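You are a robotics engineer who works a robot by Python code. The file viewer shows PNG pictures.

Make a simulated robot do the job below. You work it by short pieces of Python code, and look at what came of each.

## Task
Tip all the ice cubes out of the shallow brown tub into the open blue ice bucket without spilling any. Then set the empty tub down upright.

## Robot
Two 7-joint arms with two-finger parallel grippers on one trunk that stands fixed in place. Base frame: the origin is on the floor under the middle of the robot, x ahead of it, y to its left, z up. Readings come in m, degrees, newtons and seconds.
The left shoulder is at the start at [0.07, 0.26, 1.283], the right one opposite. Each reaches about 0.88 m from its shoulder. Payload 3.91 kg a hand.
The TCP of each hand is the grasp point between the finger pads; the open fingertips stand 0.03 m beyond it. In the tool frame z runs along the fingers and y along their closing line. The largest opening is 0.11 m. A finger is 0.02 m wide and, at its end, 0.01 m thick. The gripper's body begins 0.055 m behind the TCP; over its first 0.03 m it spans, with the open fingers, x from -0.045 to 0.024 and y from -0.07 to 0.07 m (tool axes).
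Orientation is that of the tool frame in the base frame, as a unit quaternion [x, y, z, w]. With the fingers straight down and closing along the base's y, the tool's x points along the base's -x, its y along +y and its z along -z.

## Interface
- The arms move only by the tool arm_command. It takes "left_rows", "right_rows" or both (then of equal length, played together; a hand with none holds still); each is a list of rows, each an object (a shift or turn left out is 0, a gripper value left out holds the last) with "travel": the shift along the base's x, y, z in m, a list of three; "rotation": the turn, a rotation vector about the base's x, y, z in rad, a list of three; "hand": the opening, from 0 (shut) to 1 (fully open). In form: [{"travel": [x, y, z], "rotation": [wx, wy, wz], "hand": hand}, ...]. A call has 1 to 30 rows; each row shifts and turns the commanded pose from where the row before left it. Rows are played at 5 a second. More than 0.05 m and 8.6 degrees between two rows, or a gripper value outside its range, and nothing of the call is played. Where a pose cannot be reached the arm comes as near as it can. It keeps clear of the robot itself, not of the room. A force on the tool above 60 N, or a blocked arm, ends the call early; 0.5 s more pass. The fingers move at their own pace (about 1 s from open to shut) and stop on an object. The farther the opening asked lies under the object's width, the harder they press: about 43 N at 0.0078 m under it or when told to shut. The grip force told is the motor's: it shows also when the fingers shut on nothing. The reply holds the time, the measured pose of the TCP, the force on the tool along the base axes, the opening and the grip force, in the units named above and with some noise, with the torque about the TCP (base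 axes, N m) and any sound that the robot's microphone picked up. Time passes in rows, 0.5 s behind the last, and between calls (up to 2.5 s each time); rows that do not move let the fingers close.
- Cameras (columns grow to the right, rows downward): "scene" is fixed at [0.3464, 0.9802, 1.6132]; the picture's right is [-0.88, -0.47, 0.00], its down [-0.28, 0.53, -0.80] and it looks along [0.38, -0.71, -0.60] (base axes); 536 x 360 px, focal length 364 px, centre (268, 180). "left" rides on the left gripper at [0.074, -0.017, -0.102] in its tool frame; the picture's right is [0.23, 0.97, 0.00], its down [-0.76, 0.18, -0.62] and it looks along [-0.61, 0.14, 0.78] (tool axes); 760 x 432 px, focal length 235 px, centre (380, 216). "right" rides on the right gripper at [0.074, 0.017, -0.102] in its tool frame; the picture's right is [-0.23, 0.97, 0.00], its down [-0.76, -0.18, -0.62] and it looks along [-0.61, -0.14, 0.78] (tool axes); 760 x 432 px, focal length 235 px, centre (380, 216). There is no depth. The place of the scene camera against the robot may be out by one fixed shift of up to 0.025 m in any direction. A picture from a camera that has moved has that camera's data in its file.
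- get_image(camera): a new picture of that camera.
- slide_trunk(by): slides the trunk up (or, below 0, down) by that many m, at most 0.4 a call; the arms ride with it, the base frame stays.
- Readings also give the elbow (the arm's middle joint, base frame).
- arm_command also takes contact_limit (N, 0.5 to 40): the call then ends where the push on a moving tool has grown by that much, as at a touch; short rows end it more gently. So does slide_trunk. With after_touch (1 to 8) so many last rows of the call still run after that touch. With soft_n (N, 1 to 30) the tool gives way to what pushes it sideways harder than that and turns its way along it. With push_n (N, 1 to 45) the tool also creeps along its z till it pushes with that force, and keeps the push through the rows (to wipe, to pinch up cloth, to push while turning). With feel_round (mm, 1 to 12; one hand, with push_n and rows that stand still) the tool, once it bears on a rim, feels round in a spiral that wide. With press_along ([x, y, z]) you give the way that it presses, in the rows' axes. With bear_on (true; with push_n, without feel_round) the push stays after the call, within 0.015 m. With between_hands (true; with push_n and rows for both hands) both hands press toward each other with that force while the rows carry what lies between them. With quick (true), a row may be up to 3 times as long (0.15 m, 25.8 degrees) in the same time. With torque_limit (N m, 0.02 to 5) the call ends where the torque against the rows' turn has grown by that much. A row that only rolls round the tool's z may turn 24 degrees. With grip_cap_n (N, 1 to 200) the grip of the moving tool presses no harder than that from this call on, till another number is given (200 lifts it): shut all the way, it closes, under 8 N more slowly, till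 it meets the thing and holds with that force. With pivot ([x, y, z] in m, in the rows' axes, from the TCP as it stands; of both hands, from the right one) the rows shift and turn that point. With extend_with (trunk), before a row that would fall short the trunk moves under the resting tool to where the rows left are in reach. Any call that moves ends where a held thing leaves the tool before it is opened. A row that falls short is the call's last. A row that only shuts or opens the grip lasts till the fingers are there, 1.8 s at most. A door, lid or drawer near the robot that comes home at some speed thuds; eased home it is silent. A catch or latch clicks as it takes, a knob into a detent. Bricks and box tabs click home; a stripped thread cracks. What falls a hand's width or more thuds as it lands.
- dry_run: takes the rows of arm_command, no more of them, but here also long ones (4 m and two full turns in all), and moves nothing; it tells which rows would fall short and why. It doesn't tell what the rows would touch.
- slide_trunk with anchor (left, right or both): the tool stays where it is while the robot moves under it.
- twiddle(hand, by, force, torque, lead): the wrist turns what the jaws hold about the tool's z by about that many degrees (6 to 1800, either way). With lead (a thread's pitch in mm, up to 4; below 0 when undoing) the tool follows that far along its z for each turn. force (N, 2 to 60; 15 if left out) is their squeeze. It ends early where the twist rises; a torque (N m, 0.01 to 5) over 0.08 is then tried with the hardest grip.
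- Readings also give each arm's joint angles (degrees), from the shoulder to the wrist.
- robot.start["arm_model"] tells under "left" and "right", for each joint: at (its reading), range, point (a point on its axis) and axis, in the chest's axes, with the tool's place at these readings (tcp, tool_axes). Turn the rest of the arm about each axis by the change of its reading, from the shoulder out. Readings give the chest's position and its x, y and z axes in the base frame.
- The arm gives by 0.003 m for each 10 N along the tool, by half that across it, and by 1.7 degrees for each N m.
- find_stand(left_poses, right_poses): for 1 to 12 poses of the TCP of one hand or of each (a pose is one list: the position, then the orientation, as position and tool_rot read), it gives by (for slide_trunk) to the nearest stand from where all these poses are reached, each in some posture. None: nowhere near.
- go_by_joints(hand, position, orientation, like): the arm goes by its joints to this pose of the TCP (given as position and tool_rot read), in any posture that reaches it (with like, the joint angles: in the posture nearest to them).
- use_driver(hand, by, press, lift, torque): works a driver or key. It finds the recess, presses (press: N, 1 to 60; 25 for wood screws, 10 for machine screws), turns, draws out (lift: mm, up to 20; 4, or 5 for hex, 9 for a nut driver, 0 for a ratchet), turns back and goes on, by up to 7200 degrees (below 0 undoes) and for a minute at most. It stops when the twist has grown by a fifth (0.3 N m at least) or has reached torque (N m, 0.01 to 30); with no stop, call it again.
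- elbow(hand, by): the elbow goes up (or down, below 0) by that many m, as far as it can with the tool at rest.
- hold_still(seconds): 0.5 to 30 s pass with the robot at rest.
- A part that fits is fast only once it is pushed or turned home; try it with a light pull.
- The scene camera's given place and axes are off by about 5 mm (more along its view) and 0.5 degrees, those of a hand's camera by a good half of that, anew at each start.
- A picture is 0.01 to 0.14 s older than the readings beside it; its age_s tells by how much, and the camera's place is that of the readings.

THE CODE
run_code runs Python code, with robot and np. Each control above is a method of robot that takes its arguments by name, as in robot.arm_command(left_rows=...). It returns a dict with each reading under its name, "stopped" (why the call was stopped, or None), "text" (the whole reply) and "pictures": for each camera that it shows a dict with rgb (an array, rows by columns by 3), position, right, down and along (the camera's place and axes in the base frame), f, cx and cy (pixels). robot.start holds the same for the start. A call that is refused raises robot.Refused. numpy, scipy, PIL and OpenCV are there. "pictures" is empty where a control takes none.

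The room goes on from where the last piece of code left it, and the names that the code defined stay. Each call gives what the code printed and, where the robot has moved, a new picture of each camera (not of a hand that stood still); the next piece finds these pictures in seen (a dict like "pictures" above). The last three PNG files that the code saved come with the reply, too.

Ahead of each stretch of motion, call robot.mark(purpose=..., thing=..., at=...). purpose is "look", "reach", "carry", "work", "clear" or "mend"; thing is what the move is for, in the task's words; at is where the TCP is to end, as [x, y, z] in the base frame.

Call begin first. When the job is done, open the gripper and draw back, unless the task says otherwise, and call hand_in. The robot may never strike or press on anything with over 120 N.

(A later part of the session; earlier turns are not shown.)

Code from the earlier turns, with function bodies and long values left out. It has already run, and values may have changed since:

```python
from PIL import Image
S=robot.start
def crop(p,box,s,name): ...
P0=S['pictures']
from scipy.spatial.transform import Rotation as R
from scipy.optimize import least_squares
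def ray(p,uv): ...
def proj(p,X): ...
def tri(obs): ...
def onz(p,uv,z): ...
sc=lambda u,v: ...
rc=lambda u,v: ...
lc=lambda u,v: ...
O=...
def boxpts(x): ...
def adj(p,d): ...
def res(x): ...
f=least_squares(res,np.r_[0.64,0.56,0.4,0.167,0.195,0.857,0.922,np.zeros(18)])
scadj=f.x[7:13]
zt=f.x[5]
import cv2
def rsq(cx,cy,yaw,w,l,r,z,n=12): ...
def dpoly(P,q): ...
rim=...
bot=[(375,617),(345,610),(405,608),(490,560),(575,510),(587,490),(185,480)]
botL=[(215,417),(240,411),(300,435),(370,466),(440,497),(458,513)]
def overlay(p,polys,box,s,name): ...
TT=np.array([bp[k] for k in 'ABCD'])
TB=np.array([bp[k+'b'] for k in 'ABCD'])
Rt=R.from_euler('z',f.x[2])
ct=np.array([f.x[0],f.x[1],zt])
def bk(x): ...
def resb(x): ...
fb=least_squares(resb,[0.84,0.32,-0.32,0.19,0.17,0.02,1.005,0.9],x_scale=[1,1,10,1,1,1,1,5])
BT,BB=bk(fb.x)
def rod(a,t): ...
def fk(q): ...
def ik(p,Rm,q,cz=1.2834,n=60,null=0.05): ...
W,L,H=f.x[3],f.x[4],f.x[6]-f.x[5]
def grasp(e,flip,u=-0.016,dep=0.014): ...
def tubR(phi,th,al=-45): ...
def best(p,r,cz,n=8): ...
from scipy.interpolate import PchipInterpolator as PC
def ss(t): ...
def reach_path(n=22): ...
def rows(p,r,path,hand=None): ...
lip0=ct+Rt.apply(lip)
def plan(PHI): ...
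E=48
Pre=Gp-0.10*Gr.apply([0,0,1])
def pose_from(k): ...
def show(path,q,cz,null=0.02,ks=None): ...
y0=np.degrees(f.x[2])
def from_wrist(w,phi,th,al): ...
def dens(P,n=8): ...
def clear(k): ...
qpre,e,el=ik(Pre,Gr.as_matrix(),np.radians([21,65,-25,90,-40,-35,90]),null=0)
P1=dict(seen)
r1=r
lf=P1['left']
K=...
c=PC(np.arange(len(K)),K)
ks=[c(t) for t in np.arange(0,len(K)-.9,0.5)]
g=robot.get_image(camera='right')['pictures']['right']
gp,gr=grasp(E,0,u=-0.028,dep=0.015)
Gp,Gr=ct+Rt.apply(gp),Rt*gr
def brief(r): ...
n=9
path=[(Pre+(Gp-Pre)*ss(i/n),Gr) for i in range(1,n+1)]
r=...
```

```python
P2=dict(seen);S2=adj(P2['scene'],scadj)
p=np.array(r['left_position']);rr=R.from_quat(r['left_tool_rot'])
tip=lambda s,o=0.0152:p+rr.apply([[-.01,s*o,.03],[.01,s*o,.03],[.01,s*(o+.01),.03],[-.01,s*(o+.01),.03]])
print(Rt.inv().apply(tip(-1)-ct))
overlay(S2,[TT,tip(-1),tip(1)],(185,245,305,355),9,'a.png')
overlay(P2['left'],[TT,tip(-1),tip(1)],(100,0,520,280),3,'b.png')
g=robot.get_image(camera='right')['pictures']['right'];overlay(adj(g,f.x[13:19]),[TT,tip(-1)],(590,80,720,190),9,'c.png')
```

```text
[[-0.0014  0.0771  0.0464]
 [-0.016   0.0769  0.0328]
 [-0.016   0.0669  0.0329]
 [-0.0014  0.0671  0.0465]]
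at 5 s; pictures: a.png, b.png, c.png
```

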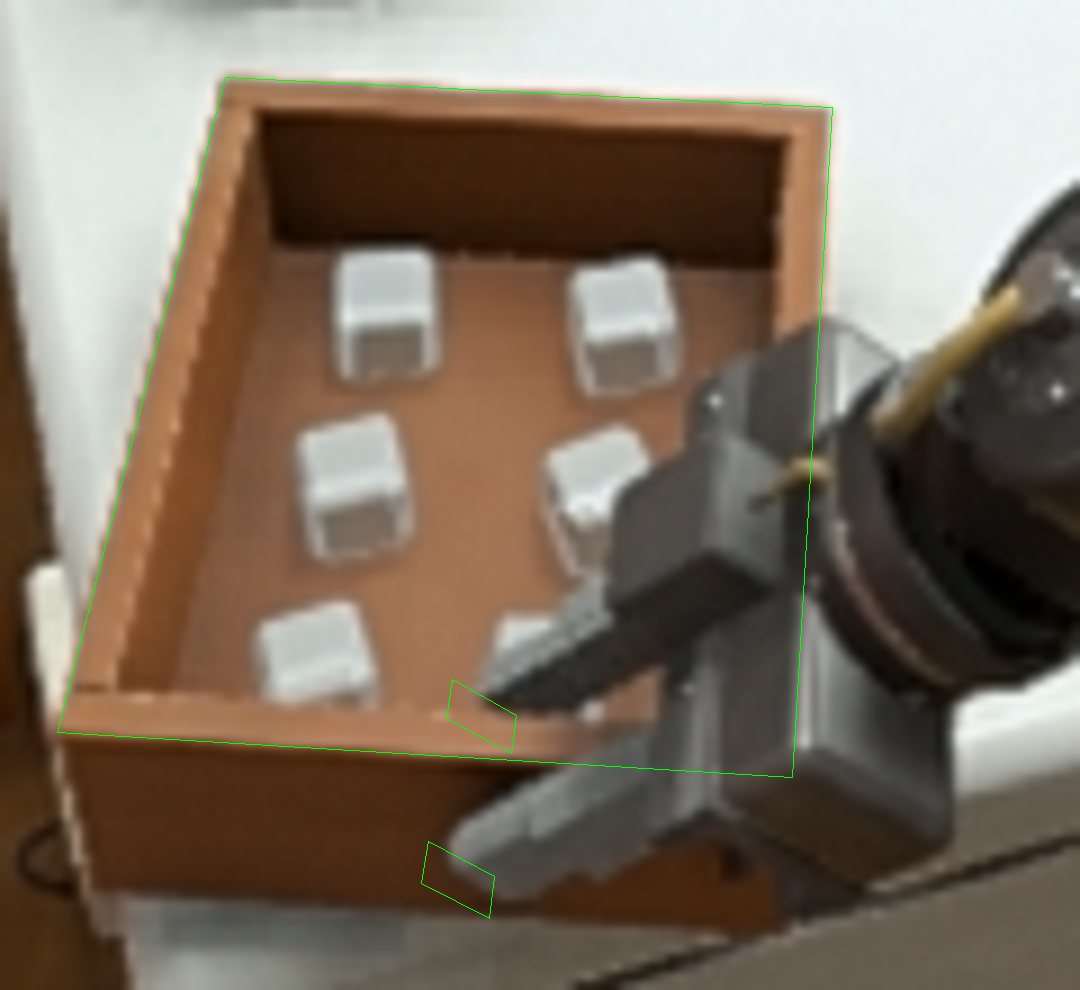

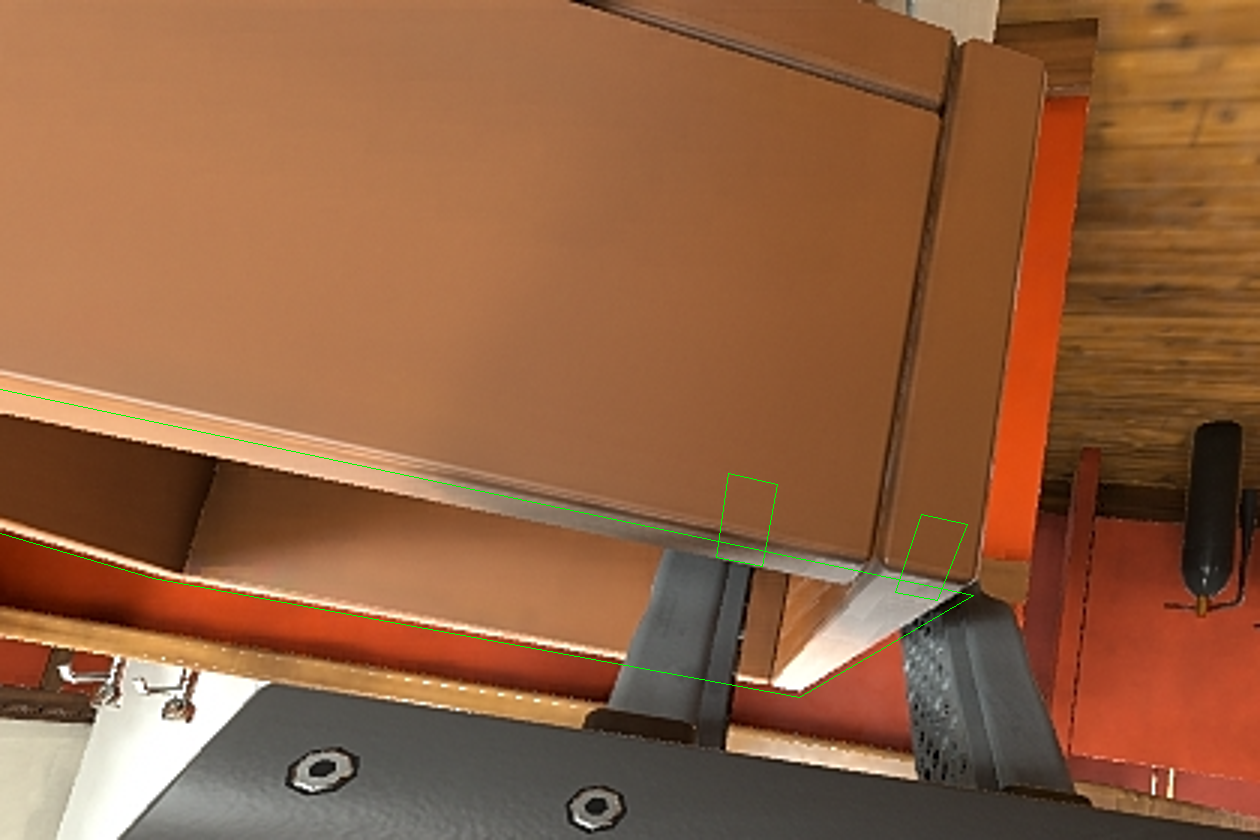

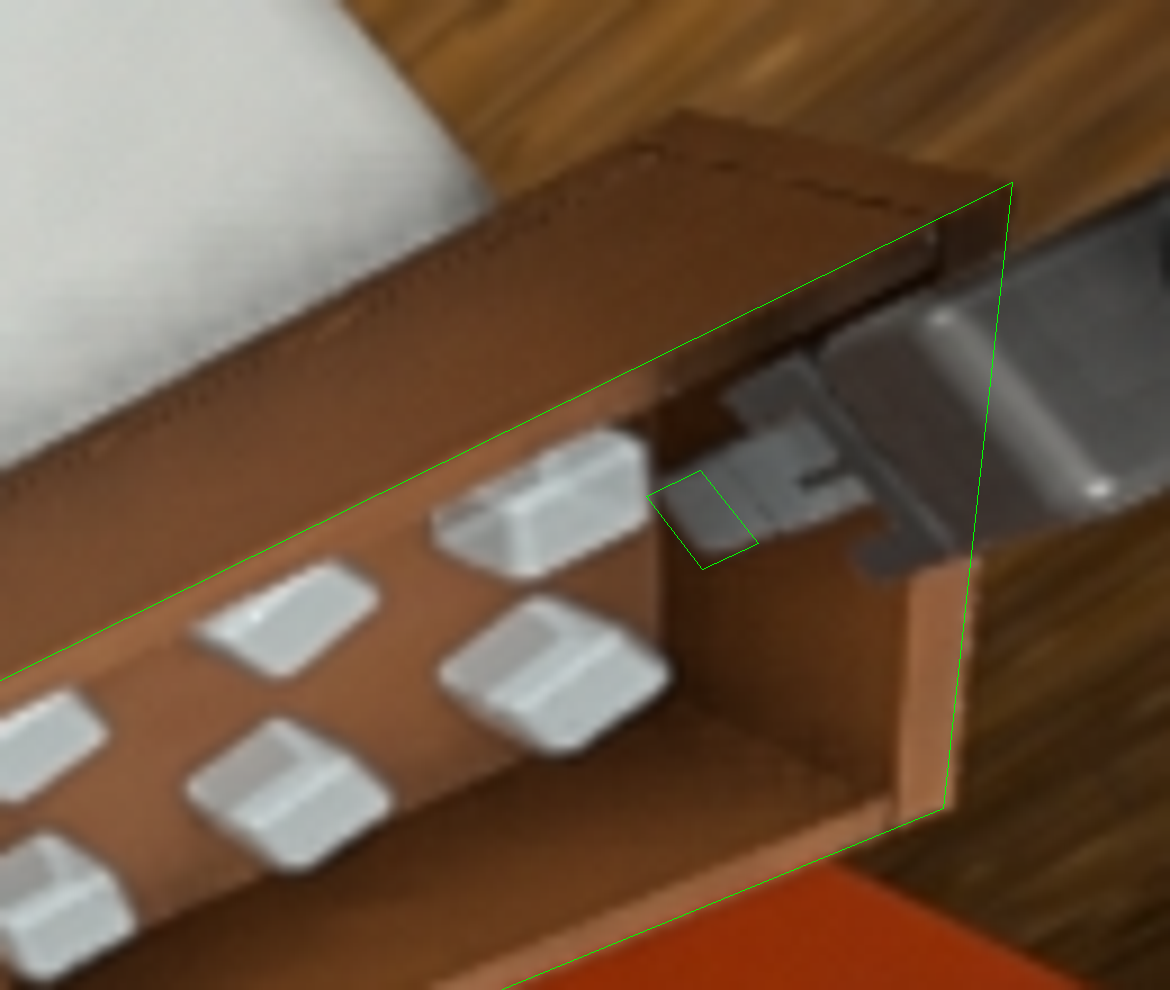

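```python
gp,gr=grasp(E,0,u=-0.024,dep=0.015)
Gp,Gr=ct+Rt.apply(gp),Rt*gr
robot.mark(purpose='mend',thing='shallow brown tub',at=Gp.tolist())
r=robot.arm_command(left_rows=[{'travel':[0,0,0.006]},{'travel':[0,0,0.004],'hand':0.17},{'travel':Rt.apply([0.003,0,0]).tolist()}]);brief(r)
p=np.array(r['left_position'])
if np.linalg.norm(r['left_wrist_force'])<3:
    robot.mark(purpose='reach',thing='shallow brown tub',at=Gp.tolist())
    r=robot.arm_command(left_rows=[{'travel':((Gp-p)/2).tolist()}]*2,contact_limit=5);brief(r)
    if r['stopped'] is None and np.linalg.norm(r['left_wrist_force'])<3:
        r=robot.arm_command(left_rows=[{'hand':0}]);brief(r)
print(Gp)
```

```text
stopped: None
t: 6.3
left_position: [0.5784, 0.6368, 0.9164]
left_tool_rot: [-0.191, 0.914, 0.074, 0.35]
left_wrist_force: [-1.4, 0.3, 1.5]
left_ft_torque: [0.0, -0.02, -0.01]
left_grip_width: 0.0187
left_grasp_force: 0.0
left_joint angles: [24.2, 62.1, -23.2, 80.2, -41.4, -35.3, 89.6]
left_elbow: [0.1737, 0.5889, 1.1197]
left joints allow a turn about the tool's z of: [290.0, -350.0]
chest position: [0.0001, 0.0005, 1.2815]
stopped: None
t: 7.3
left_position: [0.5792, 0.6359, 0.9069]
left_tool_rot: [-0.19, 0.914, 0.075, 0.35]
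left_wrist_force: [0.4, -0.1, -0.2]
left_ft_torque: [-0.01, 0.0, 0.0]
left_grip_width: 0.0187
left_grasp_force: 0.2
left_joint angles: [23.9, 61.3, -23.8, 79.1, -39.6, -35.0, 88.2]
left_elbow: [0.1744, 0.5875, 1.1194]
left joints allow a turn about the tool's z of: [290.0, -340.0]
chest position: [0.0, 0.0005, 1.2816]
stopped: None
t: 8.0
left_position: [0.5791, 0.6372, 0.905]
left_tool_rot: [-0.191, 0.914, 0.075, 0.35]
left_wrist_force: [-0.7, 1.4, -0.8]
left_mean force: [-0.07, 0.63, 0.39]
left_ft_torque: [-0.1, 0.06, 0.04]
left_grip_width: 0.0116
left_grasp_force: 43.0
left_joint angles: [23.9, 61.3, -23.7, 79.0, -39.6, -35.0, 88.2]
left_elbow: [0.1744, 0.5875, 1.1194]
left joints allow a turn about the tool's z of: [290.0, -340.0]
chest position: [0.0, 0.0008, 1.2816]
[0.5791 0.6371 0.9068]
at 8 s; pictures: scene, left
```

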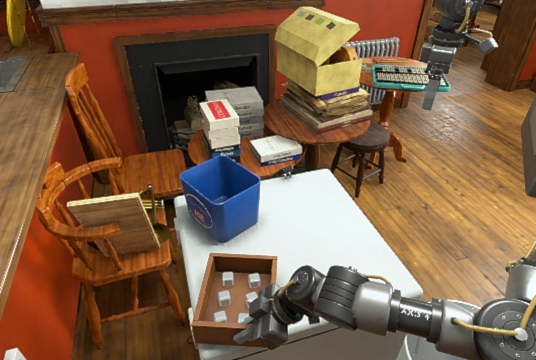

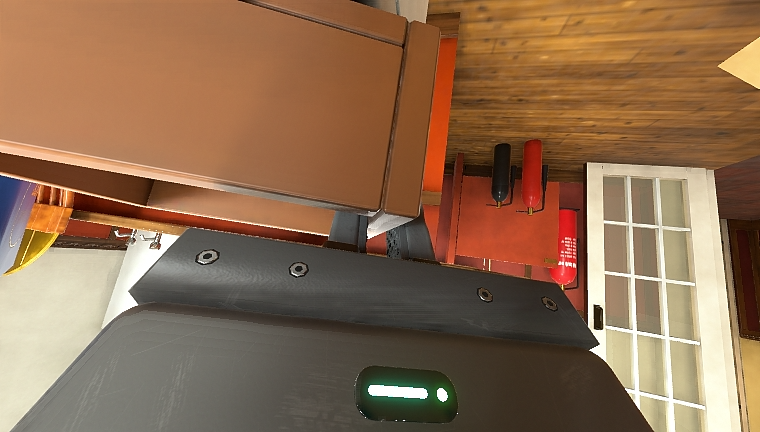

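```python
P3=dict(seen)
Lp=Gp+[0,0,0.09]
robot.mark(purpose='carry',thing='shallow brown tub',at=Lp.tolist())
n=7
r=robot.arm_command(left_rows=rows(Gp,Gr,[(Gp+(Lp-Gp)*ss(i/n),Gr) for i in range(1,n+1)]));brief(r)
```

```text
stopped: None
t: 10.7
left_position: [0.5788, 0.6366, 0.9977]
left_tool_rot: [-0.19, 0.914, 0.073, 0.352]
left_wrist_force: [0.8, 0.4, -6.4]
left_ft_torque: [0.44, 0.45, 0.0]
left_grip_width: 0.0116
left_grasp_force: 43.4
left_joint angles: [30.3, 65.7, -18.7, 86.1, -56.9, -37.2, 98.6]
left_elbow: [0.1792, 0.601, 1.1561]
left joints allow a turn about the tool's z of: [280.0, -350.0]
chest position: [0.0007, 0.0006, 1.2817]
at 11 s; pictures: scene, left
```

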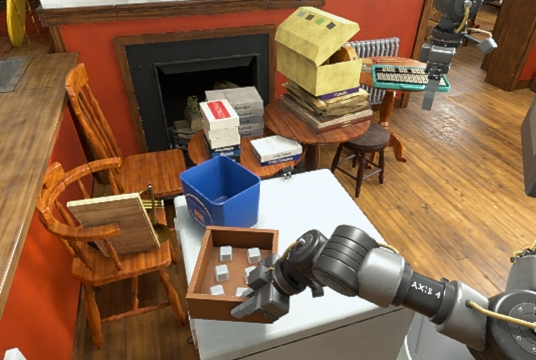

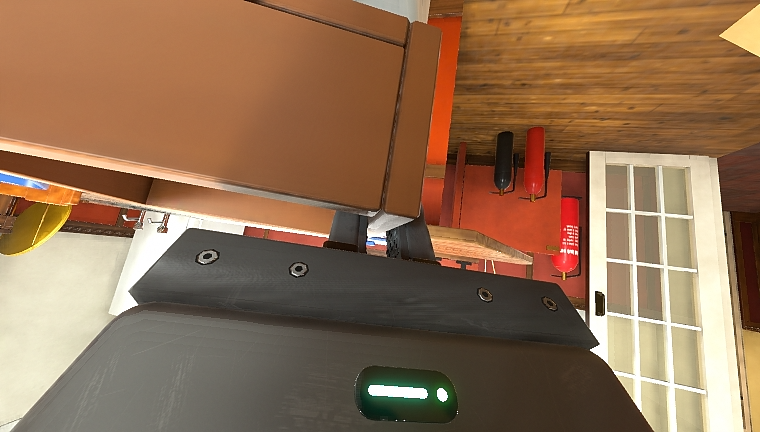

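```python
P4=dict(seen)
wr=gp-0.19*gr.apply([0,0,1])
K=np.array([[*(lip0+[0,0,0.09]),y0-45,0,-45],[0.74,0.44,1.095,-40,7,-45],from_wrist([0.62,0.485,1.355],-78,31,-47),from_wrist([0.692,0.40,1.392],-114,57,-52),[0.822,0.332,1.058,-134,76,-55],[0.855,0.336,1.036,-141,90,-51],[0.860,0.337,1.021,-142,105,-48],[0.860,0.337,1.015,-142,120,-46],[0.860,0.337,1.014,-142,140,-45]])
c=PC(np.arange(len(K)),K);ks=[c(t) for t in np.arange(0.5,len(K)-.9,0.5)]
print([float(round(clear(c(t)),3)) for t in np.arange(0,8.01,0.25)])
show([pose_from(k) for k in ks],np.radians(r['left_joint angles']),1.2817,ks=ks)
print(robot.dry_run(left_rows=rows(Lp,Gr,[pose_from(k) for k in ks]))['text'])
def timed(c,t0,t1,n,ramp=0.2):
    ts=np.linspace(t0,t1,200);ps=[pose_from(c(t)) for t in ts]
    s=np.r_[0,np.cumsum([np.hypot(np.linalg.norm(b[0]-a[0]),0.25*(b[1]*a[1].inv()).magnitude()) for a,b in zip(ps,ps[1:])])]
    x=(np.arange(n)+.5)/n;v=np.minimum(1,np.minimum(x,1-x)/ramp);return np.interp(np.cumsum(v)/v.sum()*s[-1],s,ts)
tc=timed(c,0,4,30)
rw=rows(Lp,Gr,[pose_from(c(t)) for t in tc])
print(max(np.linalg.norm(x['travel']) for x in rw),max(np.degrees(np.linalg.norm(x['rotation'])) for x in rw))
print(robot.dry_run(left_rows=rw)['text'])
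```

```text
[0.09, 0.078, 0.065, 0.053, 0.045, 0.042, 0.048, 0.054, 0.058, 0.056, 0.049, 0.04, 0.035, 0.039, 0.051, 0.041, 0.034, 0.029, 0.024, 0.021, 0.019, 0.018, 0.018, 0.019, 0.02, 0.022, 0.024, 0.027, 0.03, 0.033, 0.036, 0.039, 0.042]
[-29.   2. -45.] [0.596 0.628 1.06 ] [ 46  66 -24  83 -69 -33  96] 0.0 [0.21 0.6  1.19] wr [0.48 0.59 1.2 ] 0.531
[-40.   7. -45.] [0.627 0.613 1.104] [ 65  63 -36  72 -77 -28  85] 0.0 [0.25 0.59 1.22] wr [0.51 0.59 1.26] 0.554
[-58.  17. -46.] [0.662 0.562 1.143] [ 84  55 -55  63 -83 -23  72] 0.0 [0.31 0.56 1.28] wr [0.56 0.55 1.3 ] 0.572
[-78.  31. -47.] [0.711 0.503 1.189] [ 99  42 -73  48 -83 -19  52] 0.0 [0.37 0.49 1.34] wr [0.62 0.48 1.36] 0.599
[-97.  44. -49.] [0.772 0.471 1.226] [106  26 -85  20 -74 -11  21] 0.0 [0.41 0.4  1.38] wr [0.67 0.44 1.38] 0.637
[-114.   57.  -52.] [0.814 0.428 1.249] [106  21 -90  21 -66  -9   8] 0.0 [0.42 0.37 1.38] wr [0.69 0.4  1.39] 0.647
[-126.   67.  -54.] [0.855 0.39  1.256] [105  18 -92  21 -55  -7  -2] 0.0 [0.43 0.35 1.37] wr [0.71 0.37 1.38] 0.658
[-134.   76.  -55.] [0.884 0.361 1.253] [102  17 -92  23 -45  -7  -9] 0.0 [0.43 0.34 1.36] wr [0.73 0.35 1.36] 0.667
[-139.   83.  -53.] [0.893 0.338 1.247] [100  20 -91  33 -39 -13 -14] 0.0 [0.43 0.36 1.34] wr [0.73 0.33 1.34] 0.663
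[-141.   90.  -51.] [0.891 0.315 1.239] [ 97  23 -91  43 -34 -20 -17] 0.0 [0.43 0.38 1.33] wr [0.72 0.3  1.32] 0.652
[-142.   97.  -49.] [0.877 0.295 1.229] [ 95  26 -92  56 -29 -32 -20] 0.0 [0.42 0.4  1.31] wr [0.7  0.28 1.29] 0.629
[-142.  105.  -48.] [0.861 0.275 1.219] [ 93  28 -94  66 -21 -42 -25] 0.0 [0.42 0.41 1.3 ] wr [0.68 0.25 1.26] 0.608
[-142.  112.  -47.] [0.844 0.257 1.208] [ 91  29 -98  73 -10 -51 -32] 0.0 [0.42 0.42 1.28] wr [0.66 0.23 1.23] 0.591
[-142.  120.  -46.] [0.826 0.24  1.195] [  90   28 -106   77    7  -58  -42] 0.0 [0.42 0.41 1.27] wr [0.64 0.21 1.2 ] 0.577
[-142.  129.  -45.] [0.806 0.221 1.177] [  90   25 -121   78   32  -65  -55] 0.0 [0.42 0.39 1.27] wr [0.62 0.19 1.16] 0.568
[-142.  140.  -45.] [0.785 0.203 1.153] [  87   17 -135   71   62  -68  -73] 0.0 [0.44 0.35 1.24] wr [0.6  0.18 1.1 ] 0.569
every row is in reach
0.02400434118487021 6.058555558513579
every row is in reach
at 11 s; pictures: scene
```

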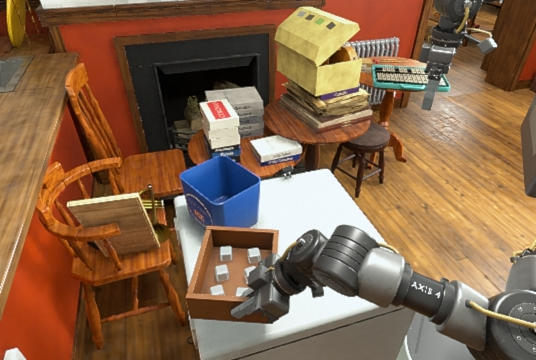

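```python
tc=timed(c,0,3.75,30);path=[pose_from(c(t)) for t in tc]
robot.mark(purpose='carry',thing='shallow brown tub',at=path[-1][0].tolist())
r=robot.arm_command(left_rows=rows(Lp,Gr,path));brief(r);cur=path[-1];tcur=3.75
print(c(tcur),cur[0],cur[1].as_quat())
def tubnow(r):
    T=R.from_quat(r['left_tool_rot'])*gr.inv();o=np.array(r['left_position'])-T.apply(gp)
    return [o+T.apply([[a*W/2,b*L/2,z] for a,b in[(1,-1),(-1,-1),(-1,1),(1,1)]]) for z in(H,0)]
def views(r):
    s=robot.get_image(camera='scene')['pictures']['scene'];l=robot.get_image(camera='left')['pictures']['left']
    overlay(adj(s,scadj),[BT,*tubnow(r)],(120,30,340,260),5,'a.png');overlay(l,[BT],(0,40,330,340),4,'b.png')
views(r)
```

```text
stopped: None
t: 18.0
left_position: [0.8735, 0.3737, 1.2544]
left_tool_rot: [0.674, 0.587, 0.368, 0.255]
left_wrist_force: [-0.4, -0.2, -5.8]
left_ft_torque: [-0.08, -0.17, 0.05]
left_grip_width: 0.0116
left_grasp_force: 43.8
left_joint angles: [105.1, 17.1, -104.5, 24.1, -47.3, 0.8, 3.6]
left_elbow: [0.43, 0.3466, 1.3723]
left joints allow a turn about the tool's z of: [210.0, -360.0]
chest position: [0.0007, 0.0006, 1.2827]
[   0.8035    0.3315    1.0652 -130.622    71.7934  -54.707 ] [0.8738 0.3744 1.2552] [0.6751 0.5865 0.3682 0.2543]
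at 18 s; pictures: scene, left, a.png, b.png
```

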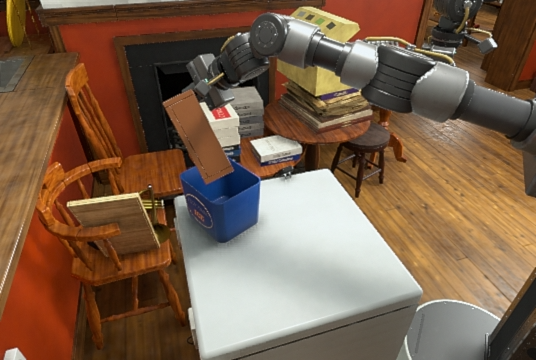

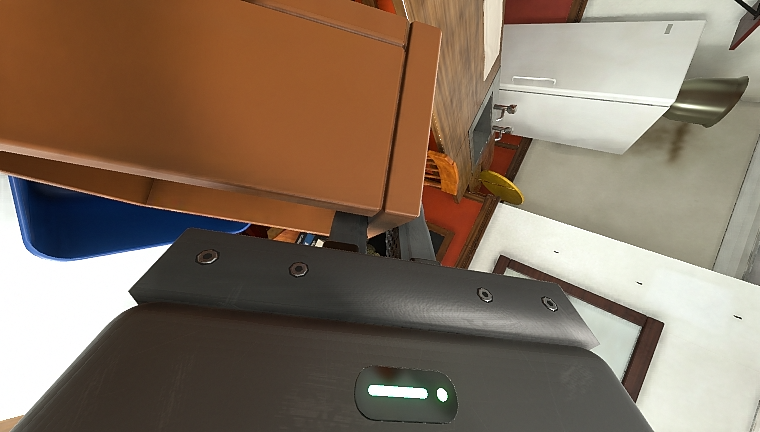

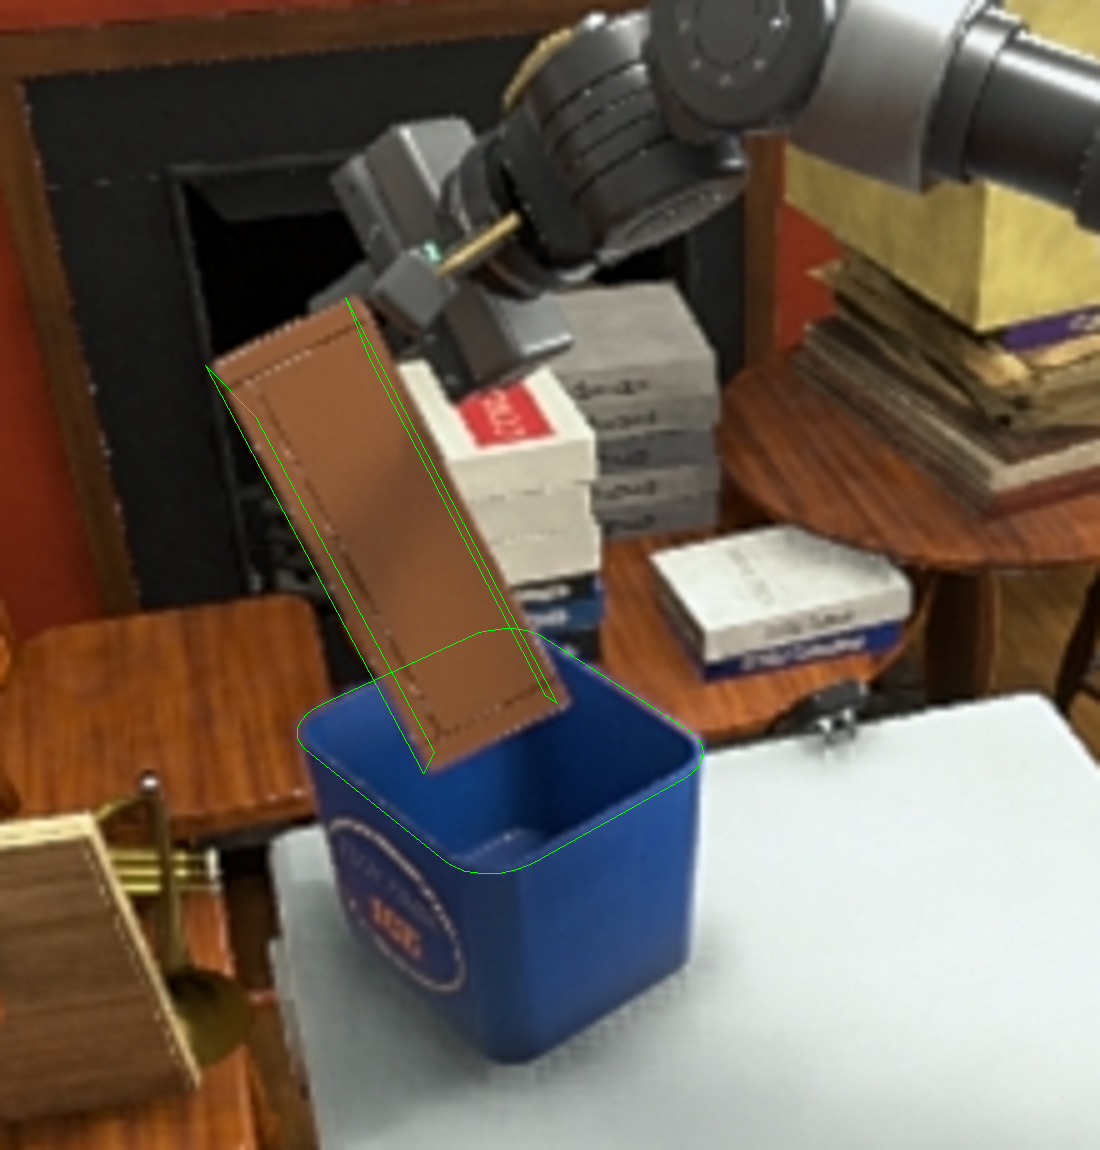

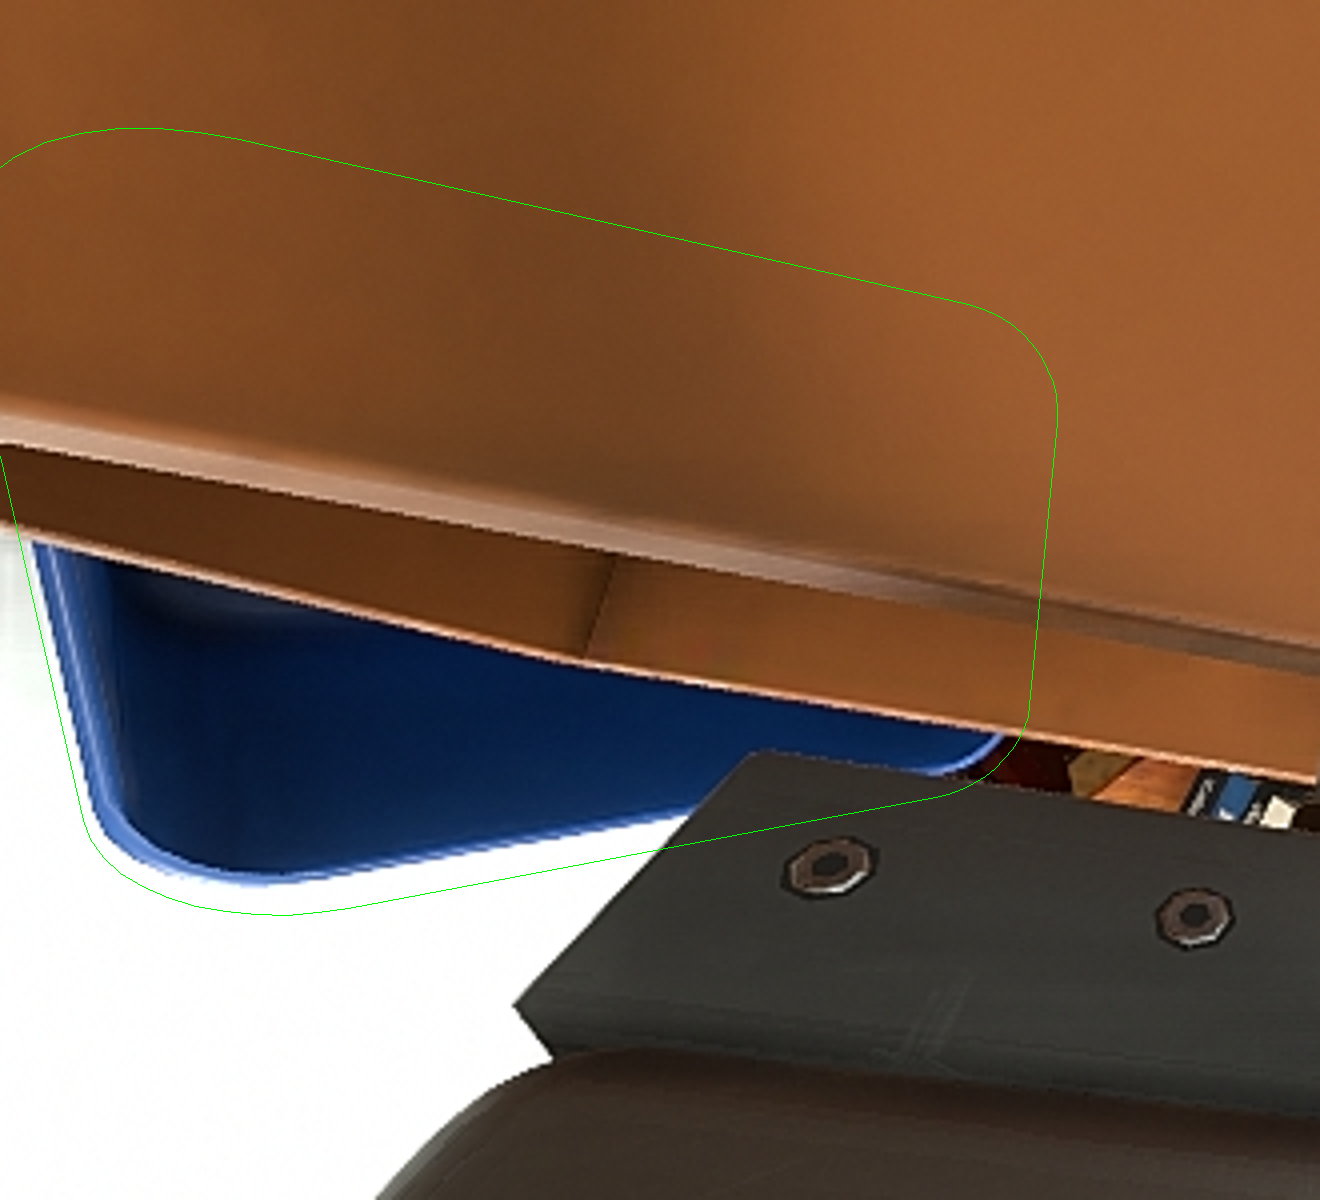

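```python
P5=dict(seen);r5=r
rim5=[(33,545),(60,670),(92,805),(130,853),(200,881),(270,886),(400,862),(550,832),(690,806),(945,774),(985,756),(1003,737)]
rim1=[(0,585),(150,610),(290,633),(313,622)]
def adjh(p,rr,d):
    T=R.from_quat(rr['left_tool_rot']);return adj(p,np.r_[T.apply(d[:3]),T.apply(d[3:])])
from scipy.spatial import ConvexHull
def resall(x):
    xb=x[25:33];dl=x[19:25]
    s=adj(P0['scene'],x[7:13]);rc_=adj(P0['right'],x[13:19]);l0=adjh(P0['left'],S,dl);l1=adjh(P1['left'],r1,dl);l5=adjh(P5['left'],r5,dl+x[33:39])
    cams={id(P0['scene']):s,id(P0['right']):rc_,id(P0['left']):l0};B=boxpts(x);o=[]
    for k,ob in O.items():
        for p,uv in ob:o+=list((proj(cams[id(p)],B[k])-uv)/0.5)
    for k,uv in dict(A=(628,470),B=(124,90),C=(1196,354),D=(1103,563),Cb=(1235,96)).items():o+=list((proj(l1,B[k])-np.array(uv)/3)/1.5)
    cx,cy,yaw,w,l,rr,z,k=xb;T=rsq(cx,cy,yaw,w,l,rr,z);Bo=rsq(cx,cy,yaw,w*k,l*k,rr*k,x[5])
    o+=[dpoly(proj(s,T),sc(*q)[1])/.5 for q in rim]+[dpoly(proj(s,Bo),sc(*q)[1]) for q in bot]+[dpoly(proj(l0,Bo),lc(*q)[1]) for q in botL]
    o+=[dpoly(proj(l5,T),np.array(q)/4+[0,40])/.7 for q in rim5]
    Q=proj(l1,np.r_[T,Bo]);Q=Q[ConvexHull(Q).vertices];o+=[dpoly(Q,np.array(q)/3)/.8 for q in rim1]
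    o+=list(x[7:10]/0.015)+list(x[10:13]/0.008)+list(x[13:16]/0.003)+list(x[16:19]/0.005)+list(x[19:22]/0.003)+list(x[22:25]/0.005)+list(x[33:36]/0.001)+list(x[36:39]/0.002)
    return np.array(o)
fa=least_squares(resall,np.r_[f.x[:19],np.zeros(6),fb.x,np.zeros(6)],x_scale='jac',max_nfev=60)
print(fa.x[:7],fa.x[7:25],fa.x[25:33],np.abs(fa.fun).max(),sep='\n')
BT,BB=bk(fa.x[25:33]);scadj=fa.x[7:13]
l5=adjh(P5['left'],r5,fa.x[19:25]);s5=adj(P5['scene'],scadj)
print('lip model',c(tcur)[:3],'seen',onz(l5,(585/4,40+655/4),c(tcur)[2]))
views(r)
```

```text
[0.6419 0.565  0.4133 0.1683 0.1977 0.8553 0.922 ]
[-0.0022  0.009  -0.0026  0.0015 -0.0002 -0.0117 -0.0001  0.0007  0.0017
 -0.0017 -0.0017  0.0042 -0.002   0.0019 -0.0011 -0.0039 -0.0024 -0.0006]
[ 0.8443  0.3237 -0.3377  0.1918  0.1648  0.0243  1.0063  0.9035]
2.2724401039016544
lip model [0.8035 0.3315 1.0652] seen [0.8082 0.3272 1.0652]
at 18 s; pictures: a.png, b.png
```

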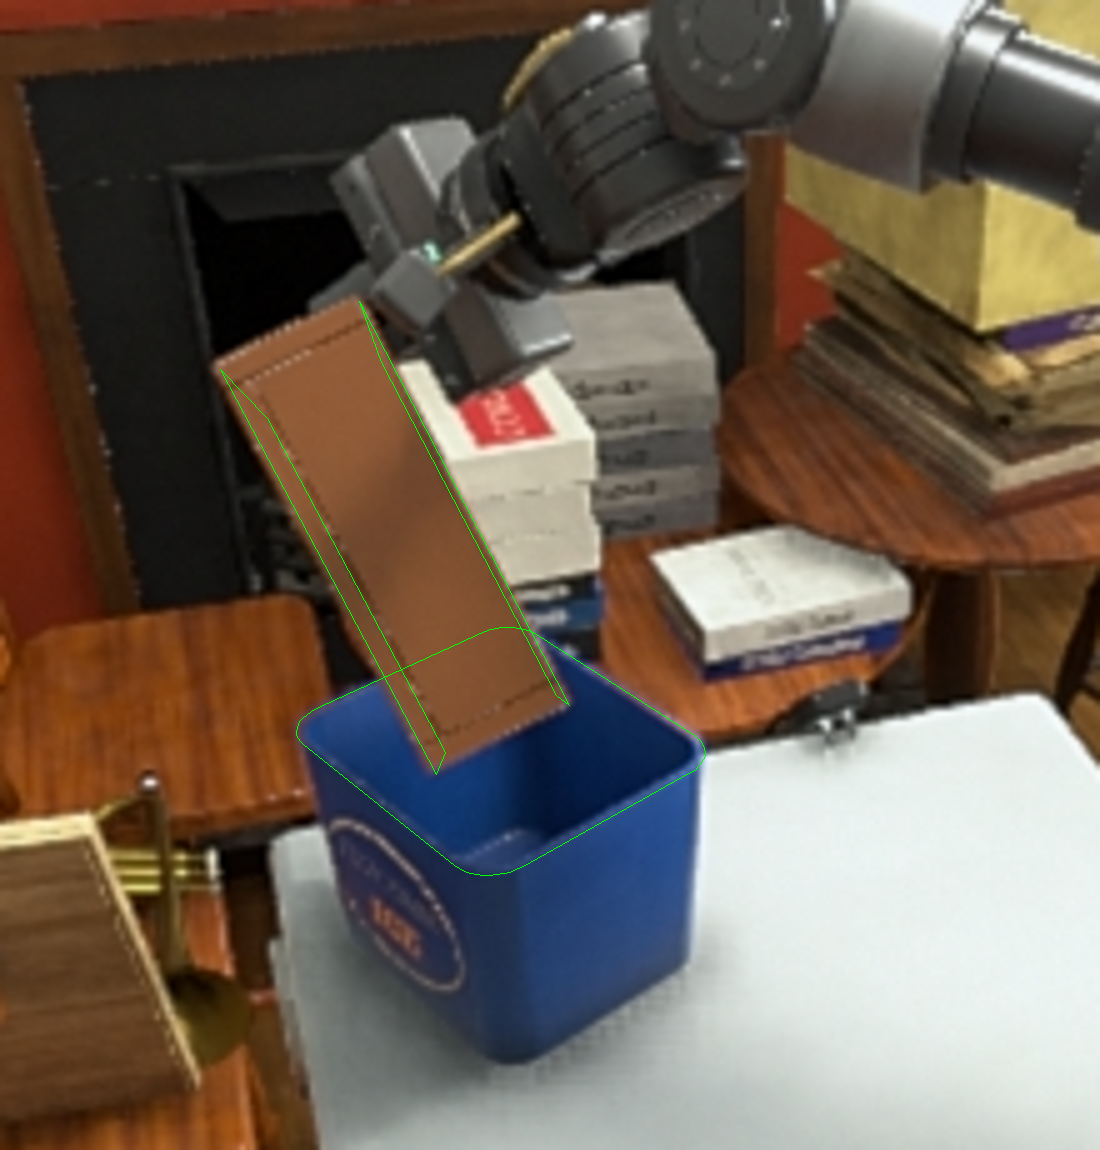

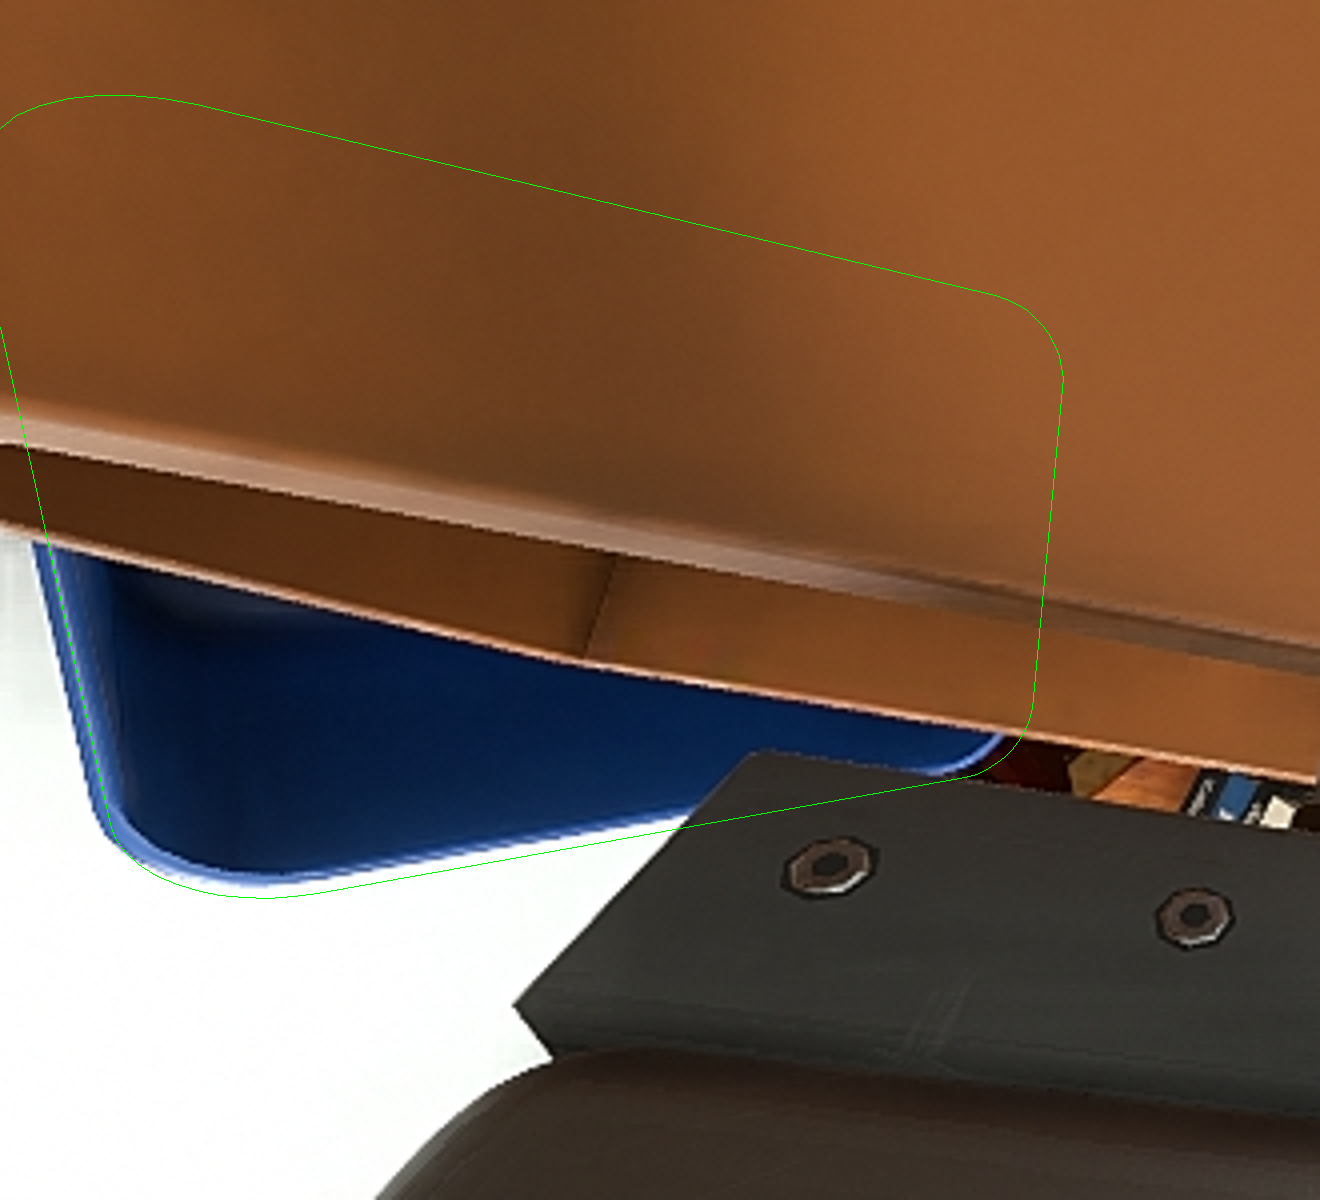

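```python
BP=np.concatenate([dens(BT*(1-t)+BB*t) for t in np.linspace(0,1,12)])
K2=np.array([c(tcur),[0.838,0.338,1.053,-137,79,-54],[0.858,0.343,1.040,-141,88,-51],[0.862,0.344,1.023,-142,105,-48],[0.862,0.344,1.016,-142,120,-46],[0.862,0.344,1.015,-142,140,-45]])
c2=PC(K2[:,4],K2)
n=30;x=(np.arange(n)+.5)/n;v=np.minimum(1,np.minimum(x/0.12,(1-x)/0.06));th=K2[0,4]+(122-K2[0,4])*np.cumsum(v)/v.sum()
path=[pose_from(c2(t)) for t in th];cl=min(clear(c2(t)) for t in th);rw=rows(*cur,path)
d=robot.dry_run(left_rows=rw)['text'];print(cl,d)
if cl>0.014 and d.startswith('every'):
    robot.mark(purpose='work',thing='ice cubes',at=path[-1][0].tolist())
    r=robot.arm_command(left_rows=rw);brief(r);cur=path[-1];print(cur[0]);views(r)
```

```text
0.017439030120447535 every row is in reach
stopped: None
t: 25.2
left_position: [0.8246, 0.2406, 1.194]
left_tool_rot: [0.65, 0.282, 0.685, 0.171]
left_wrist_force: [0.5, 0.3, -5.3]
left_ft_torque: [-0.41, 0.16, -0.03]
left_grip_width: 0.0116
left_grasp_force: 43.0
left_joint angles: [100.6, 24.1, -125.4, 78.0, -0.8, -60.0, -19.5]
left_elbow: [0.4242, 0.3931, 1.3341]
left joints allow a turn about the tool's z of: [190.0, -340.0]
chest position: [0.0005, 0.0004, 1.2827]
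heard: thud, thud, thud
[0.824  0.2424 1.1922]
at 25 s; pictures: scene, left, a.png, b.png
```

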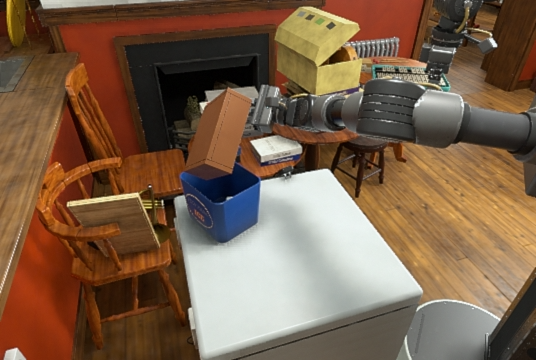

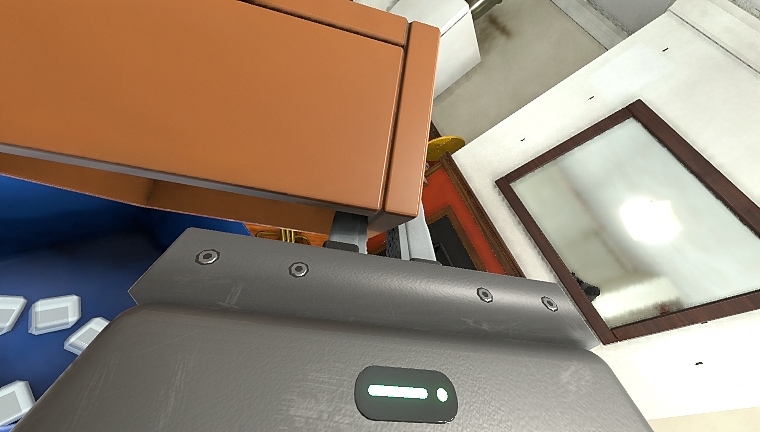

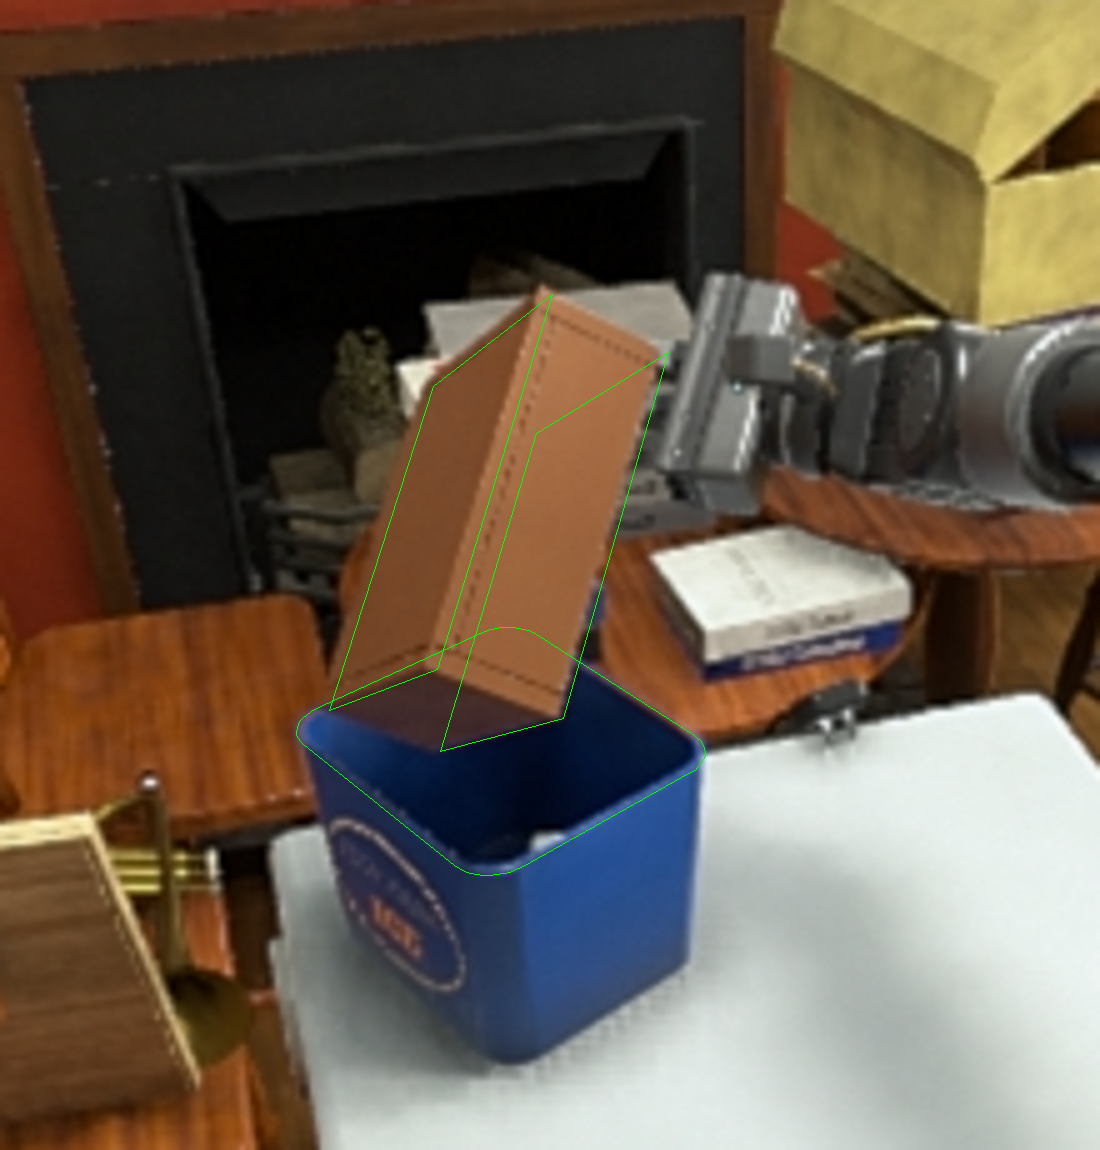

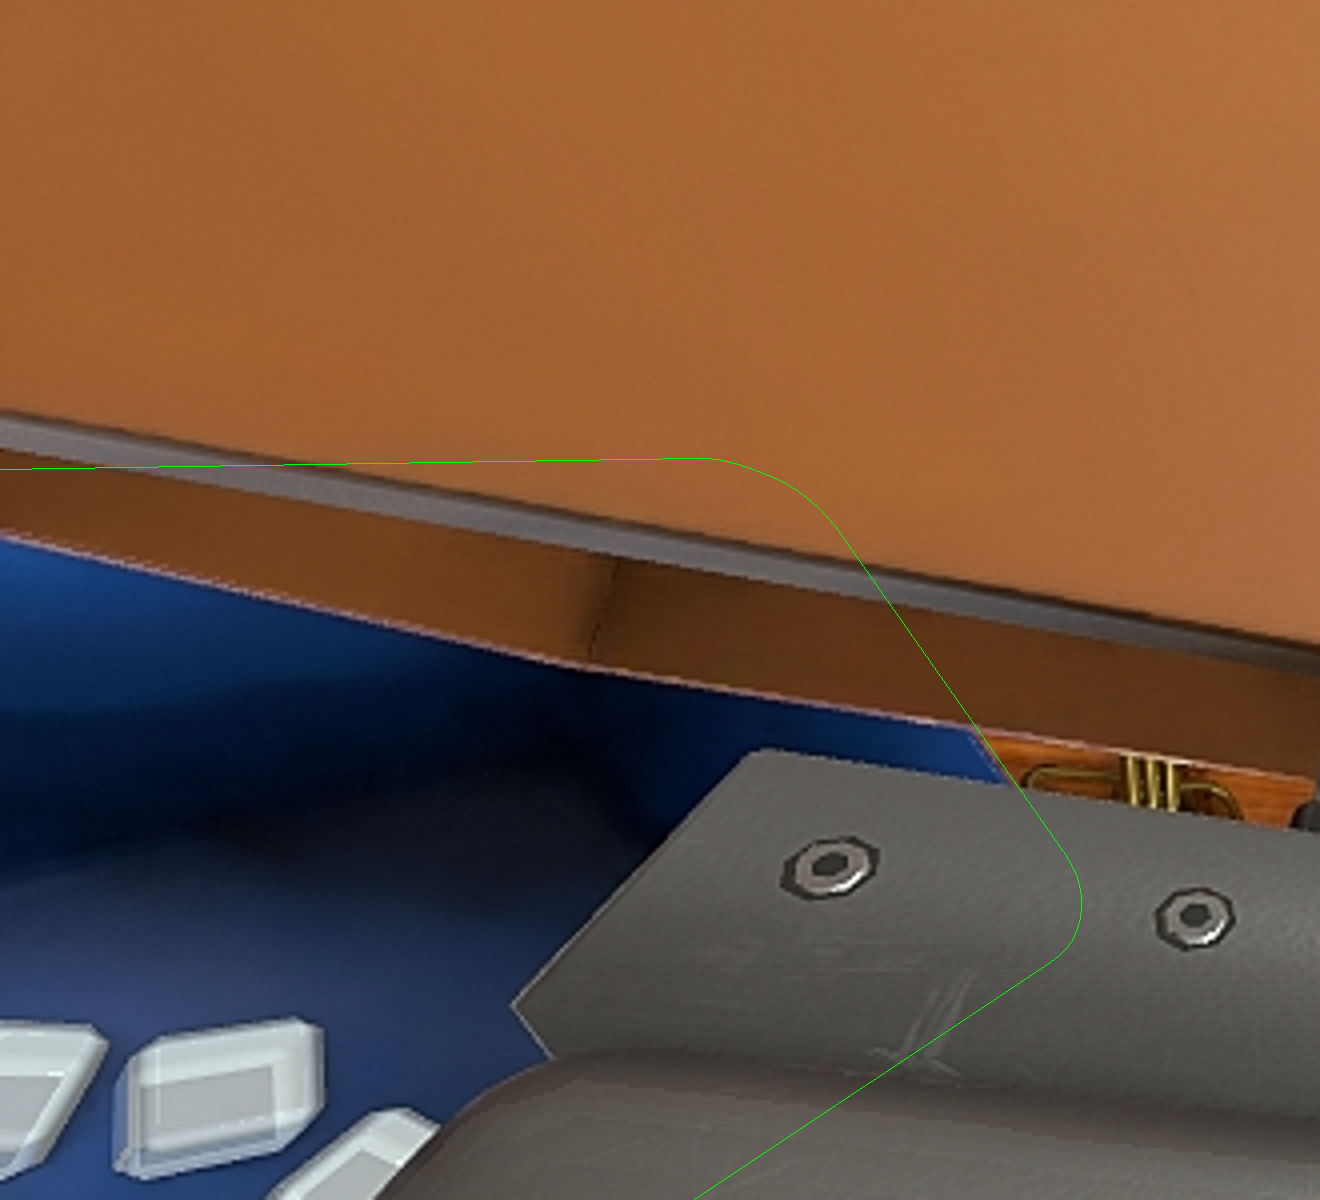

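```python
P6=dict(seen);r6=r
l6=adjh(P6['left'],r6,fa.x[19:25]);s6=adj(P6['scene'],scadj)
Rb=R.from_euler('z',fa.x[27]);bc=np.array([fa.x[25],fa.x[26],0])
for uv in[(0,315),(55,315),(90,337),(10,404)]:print(Rb.inv().apply(onz(l6,uv,zt+0.018)-bc))
print('scene',Rb.inv().apply(onz(s6,(120+548/5,30+840/5),zt+0.03)-bc))
gx,gy=np.meshgrid(np.linspace(-.1,.1,500),np.linspace(.1,-.1,500))
G=bc+Rb.apply(np.c_[gx.ravel(),gy.ravel(),np.full(gx.size,zt+0.018)])
def top(p):
    uv=proj(p,G).reshape(500,500,2).astype(np.float32);return cv2.remap(p['rgb'],uv[...,0],uv[...,1],cv2.INTER_LINEAR)
mask=np.zeros((432,760,3),np.uint8);cv2.fillPoly(mask,[np.array([(0,175),(147,207),(245,222),(250,235),(188,227),(128,291),(138,304),(115,318),(12,431),(0,431)])],(255,255,255))
def camat(p,rr):
    T=rr*R.from_quat(r6['left_tool_rot']).inv();q=dict(l6);q['position']=p+T.apply(l6['position']-np.array(r6['left_position']))
    for k in('right','down','along'):q[k]=T.apply(l6[k])
    q['rgb']=mask;return q
ims=[top(l6)]+[top(camat(*pose_from(np.array(k)))) for k in [c2(112),c2(105),c2(95),[0.83,0.33,1.04,-142,112,-48],[0.82,0.325,1.05,-138,105,-48]]]
Image.fromarray(np.vstack([np.hstack(ims[:3]),np.hstack(ims[3:])])).save('a.png')
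g=robot.get_image(camera='right')['pictures']['right'];crop(g,(330,0,760,432),3,'b.png')
```

```text
[-0.044   0.0139  0.8736]
[-0.0215 -0.0042  0.8736]
[-0.0131 -0.0377  0.8736]
[-0.0646 -0.056   0.8736]
scene [ 0.0328 -0.0506  0.8856]
at 25 s; pictures: a.png, b.png
```

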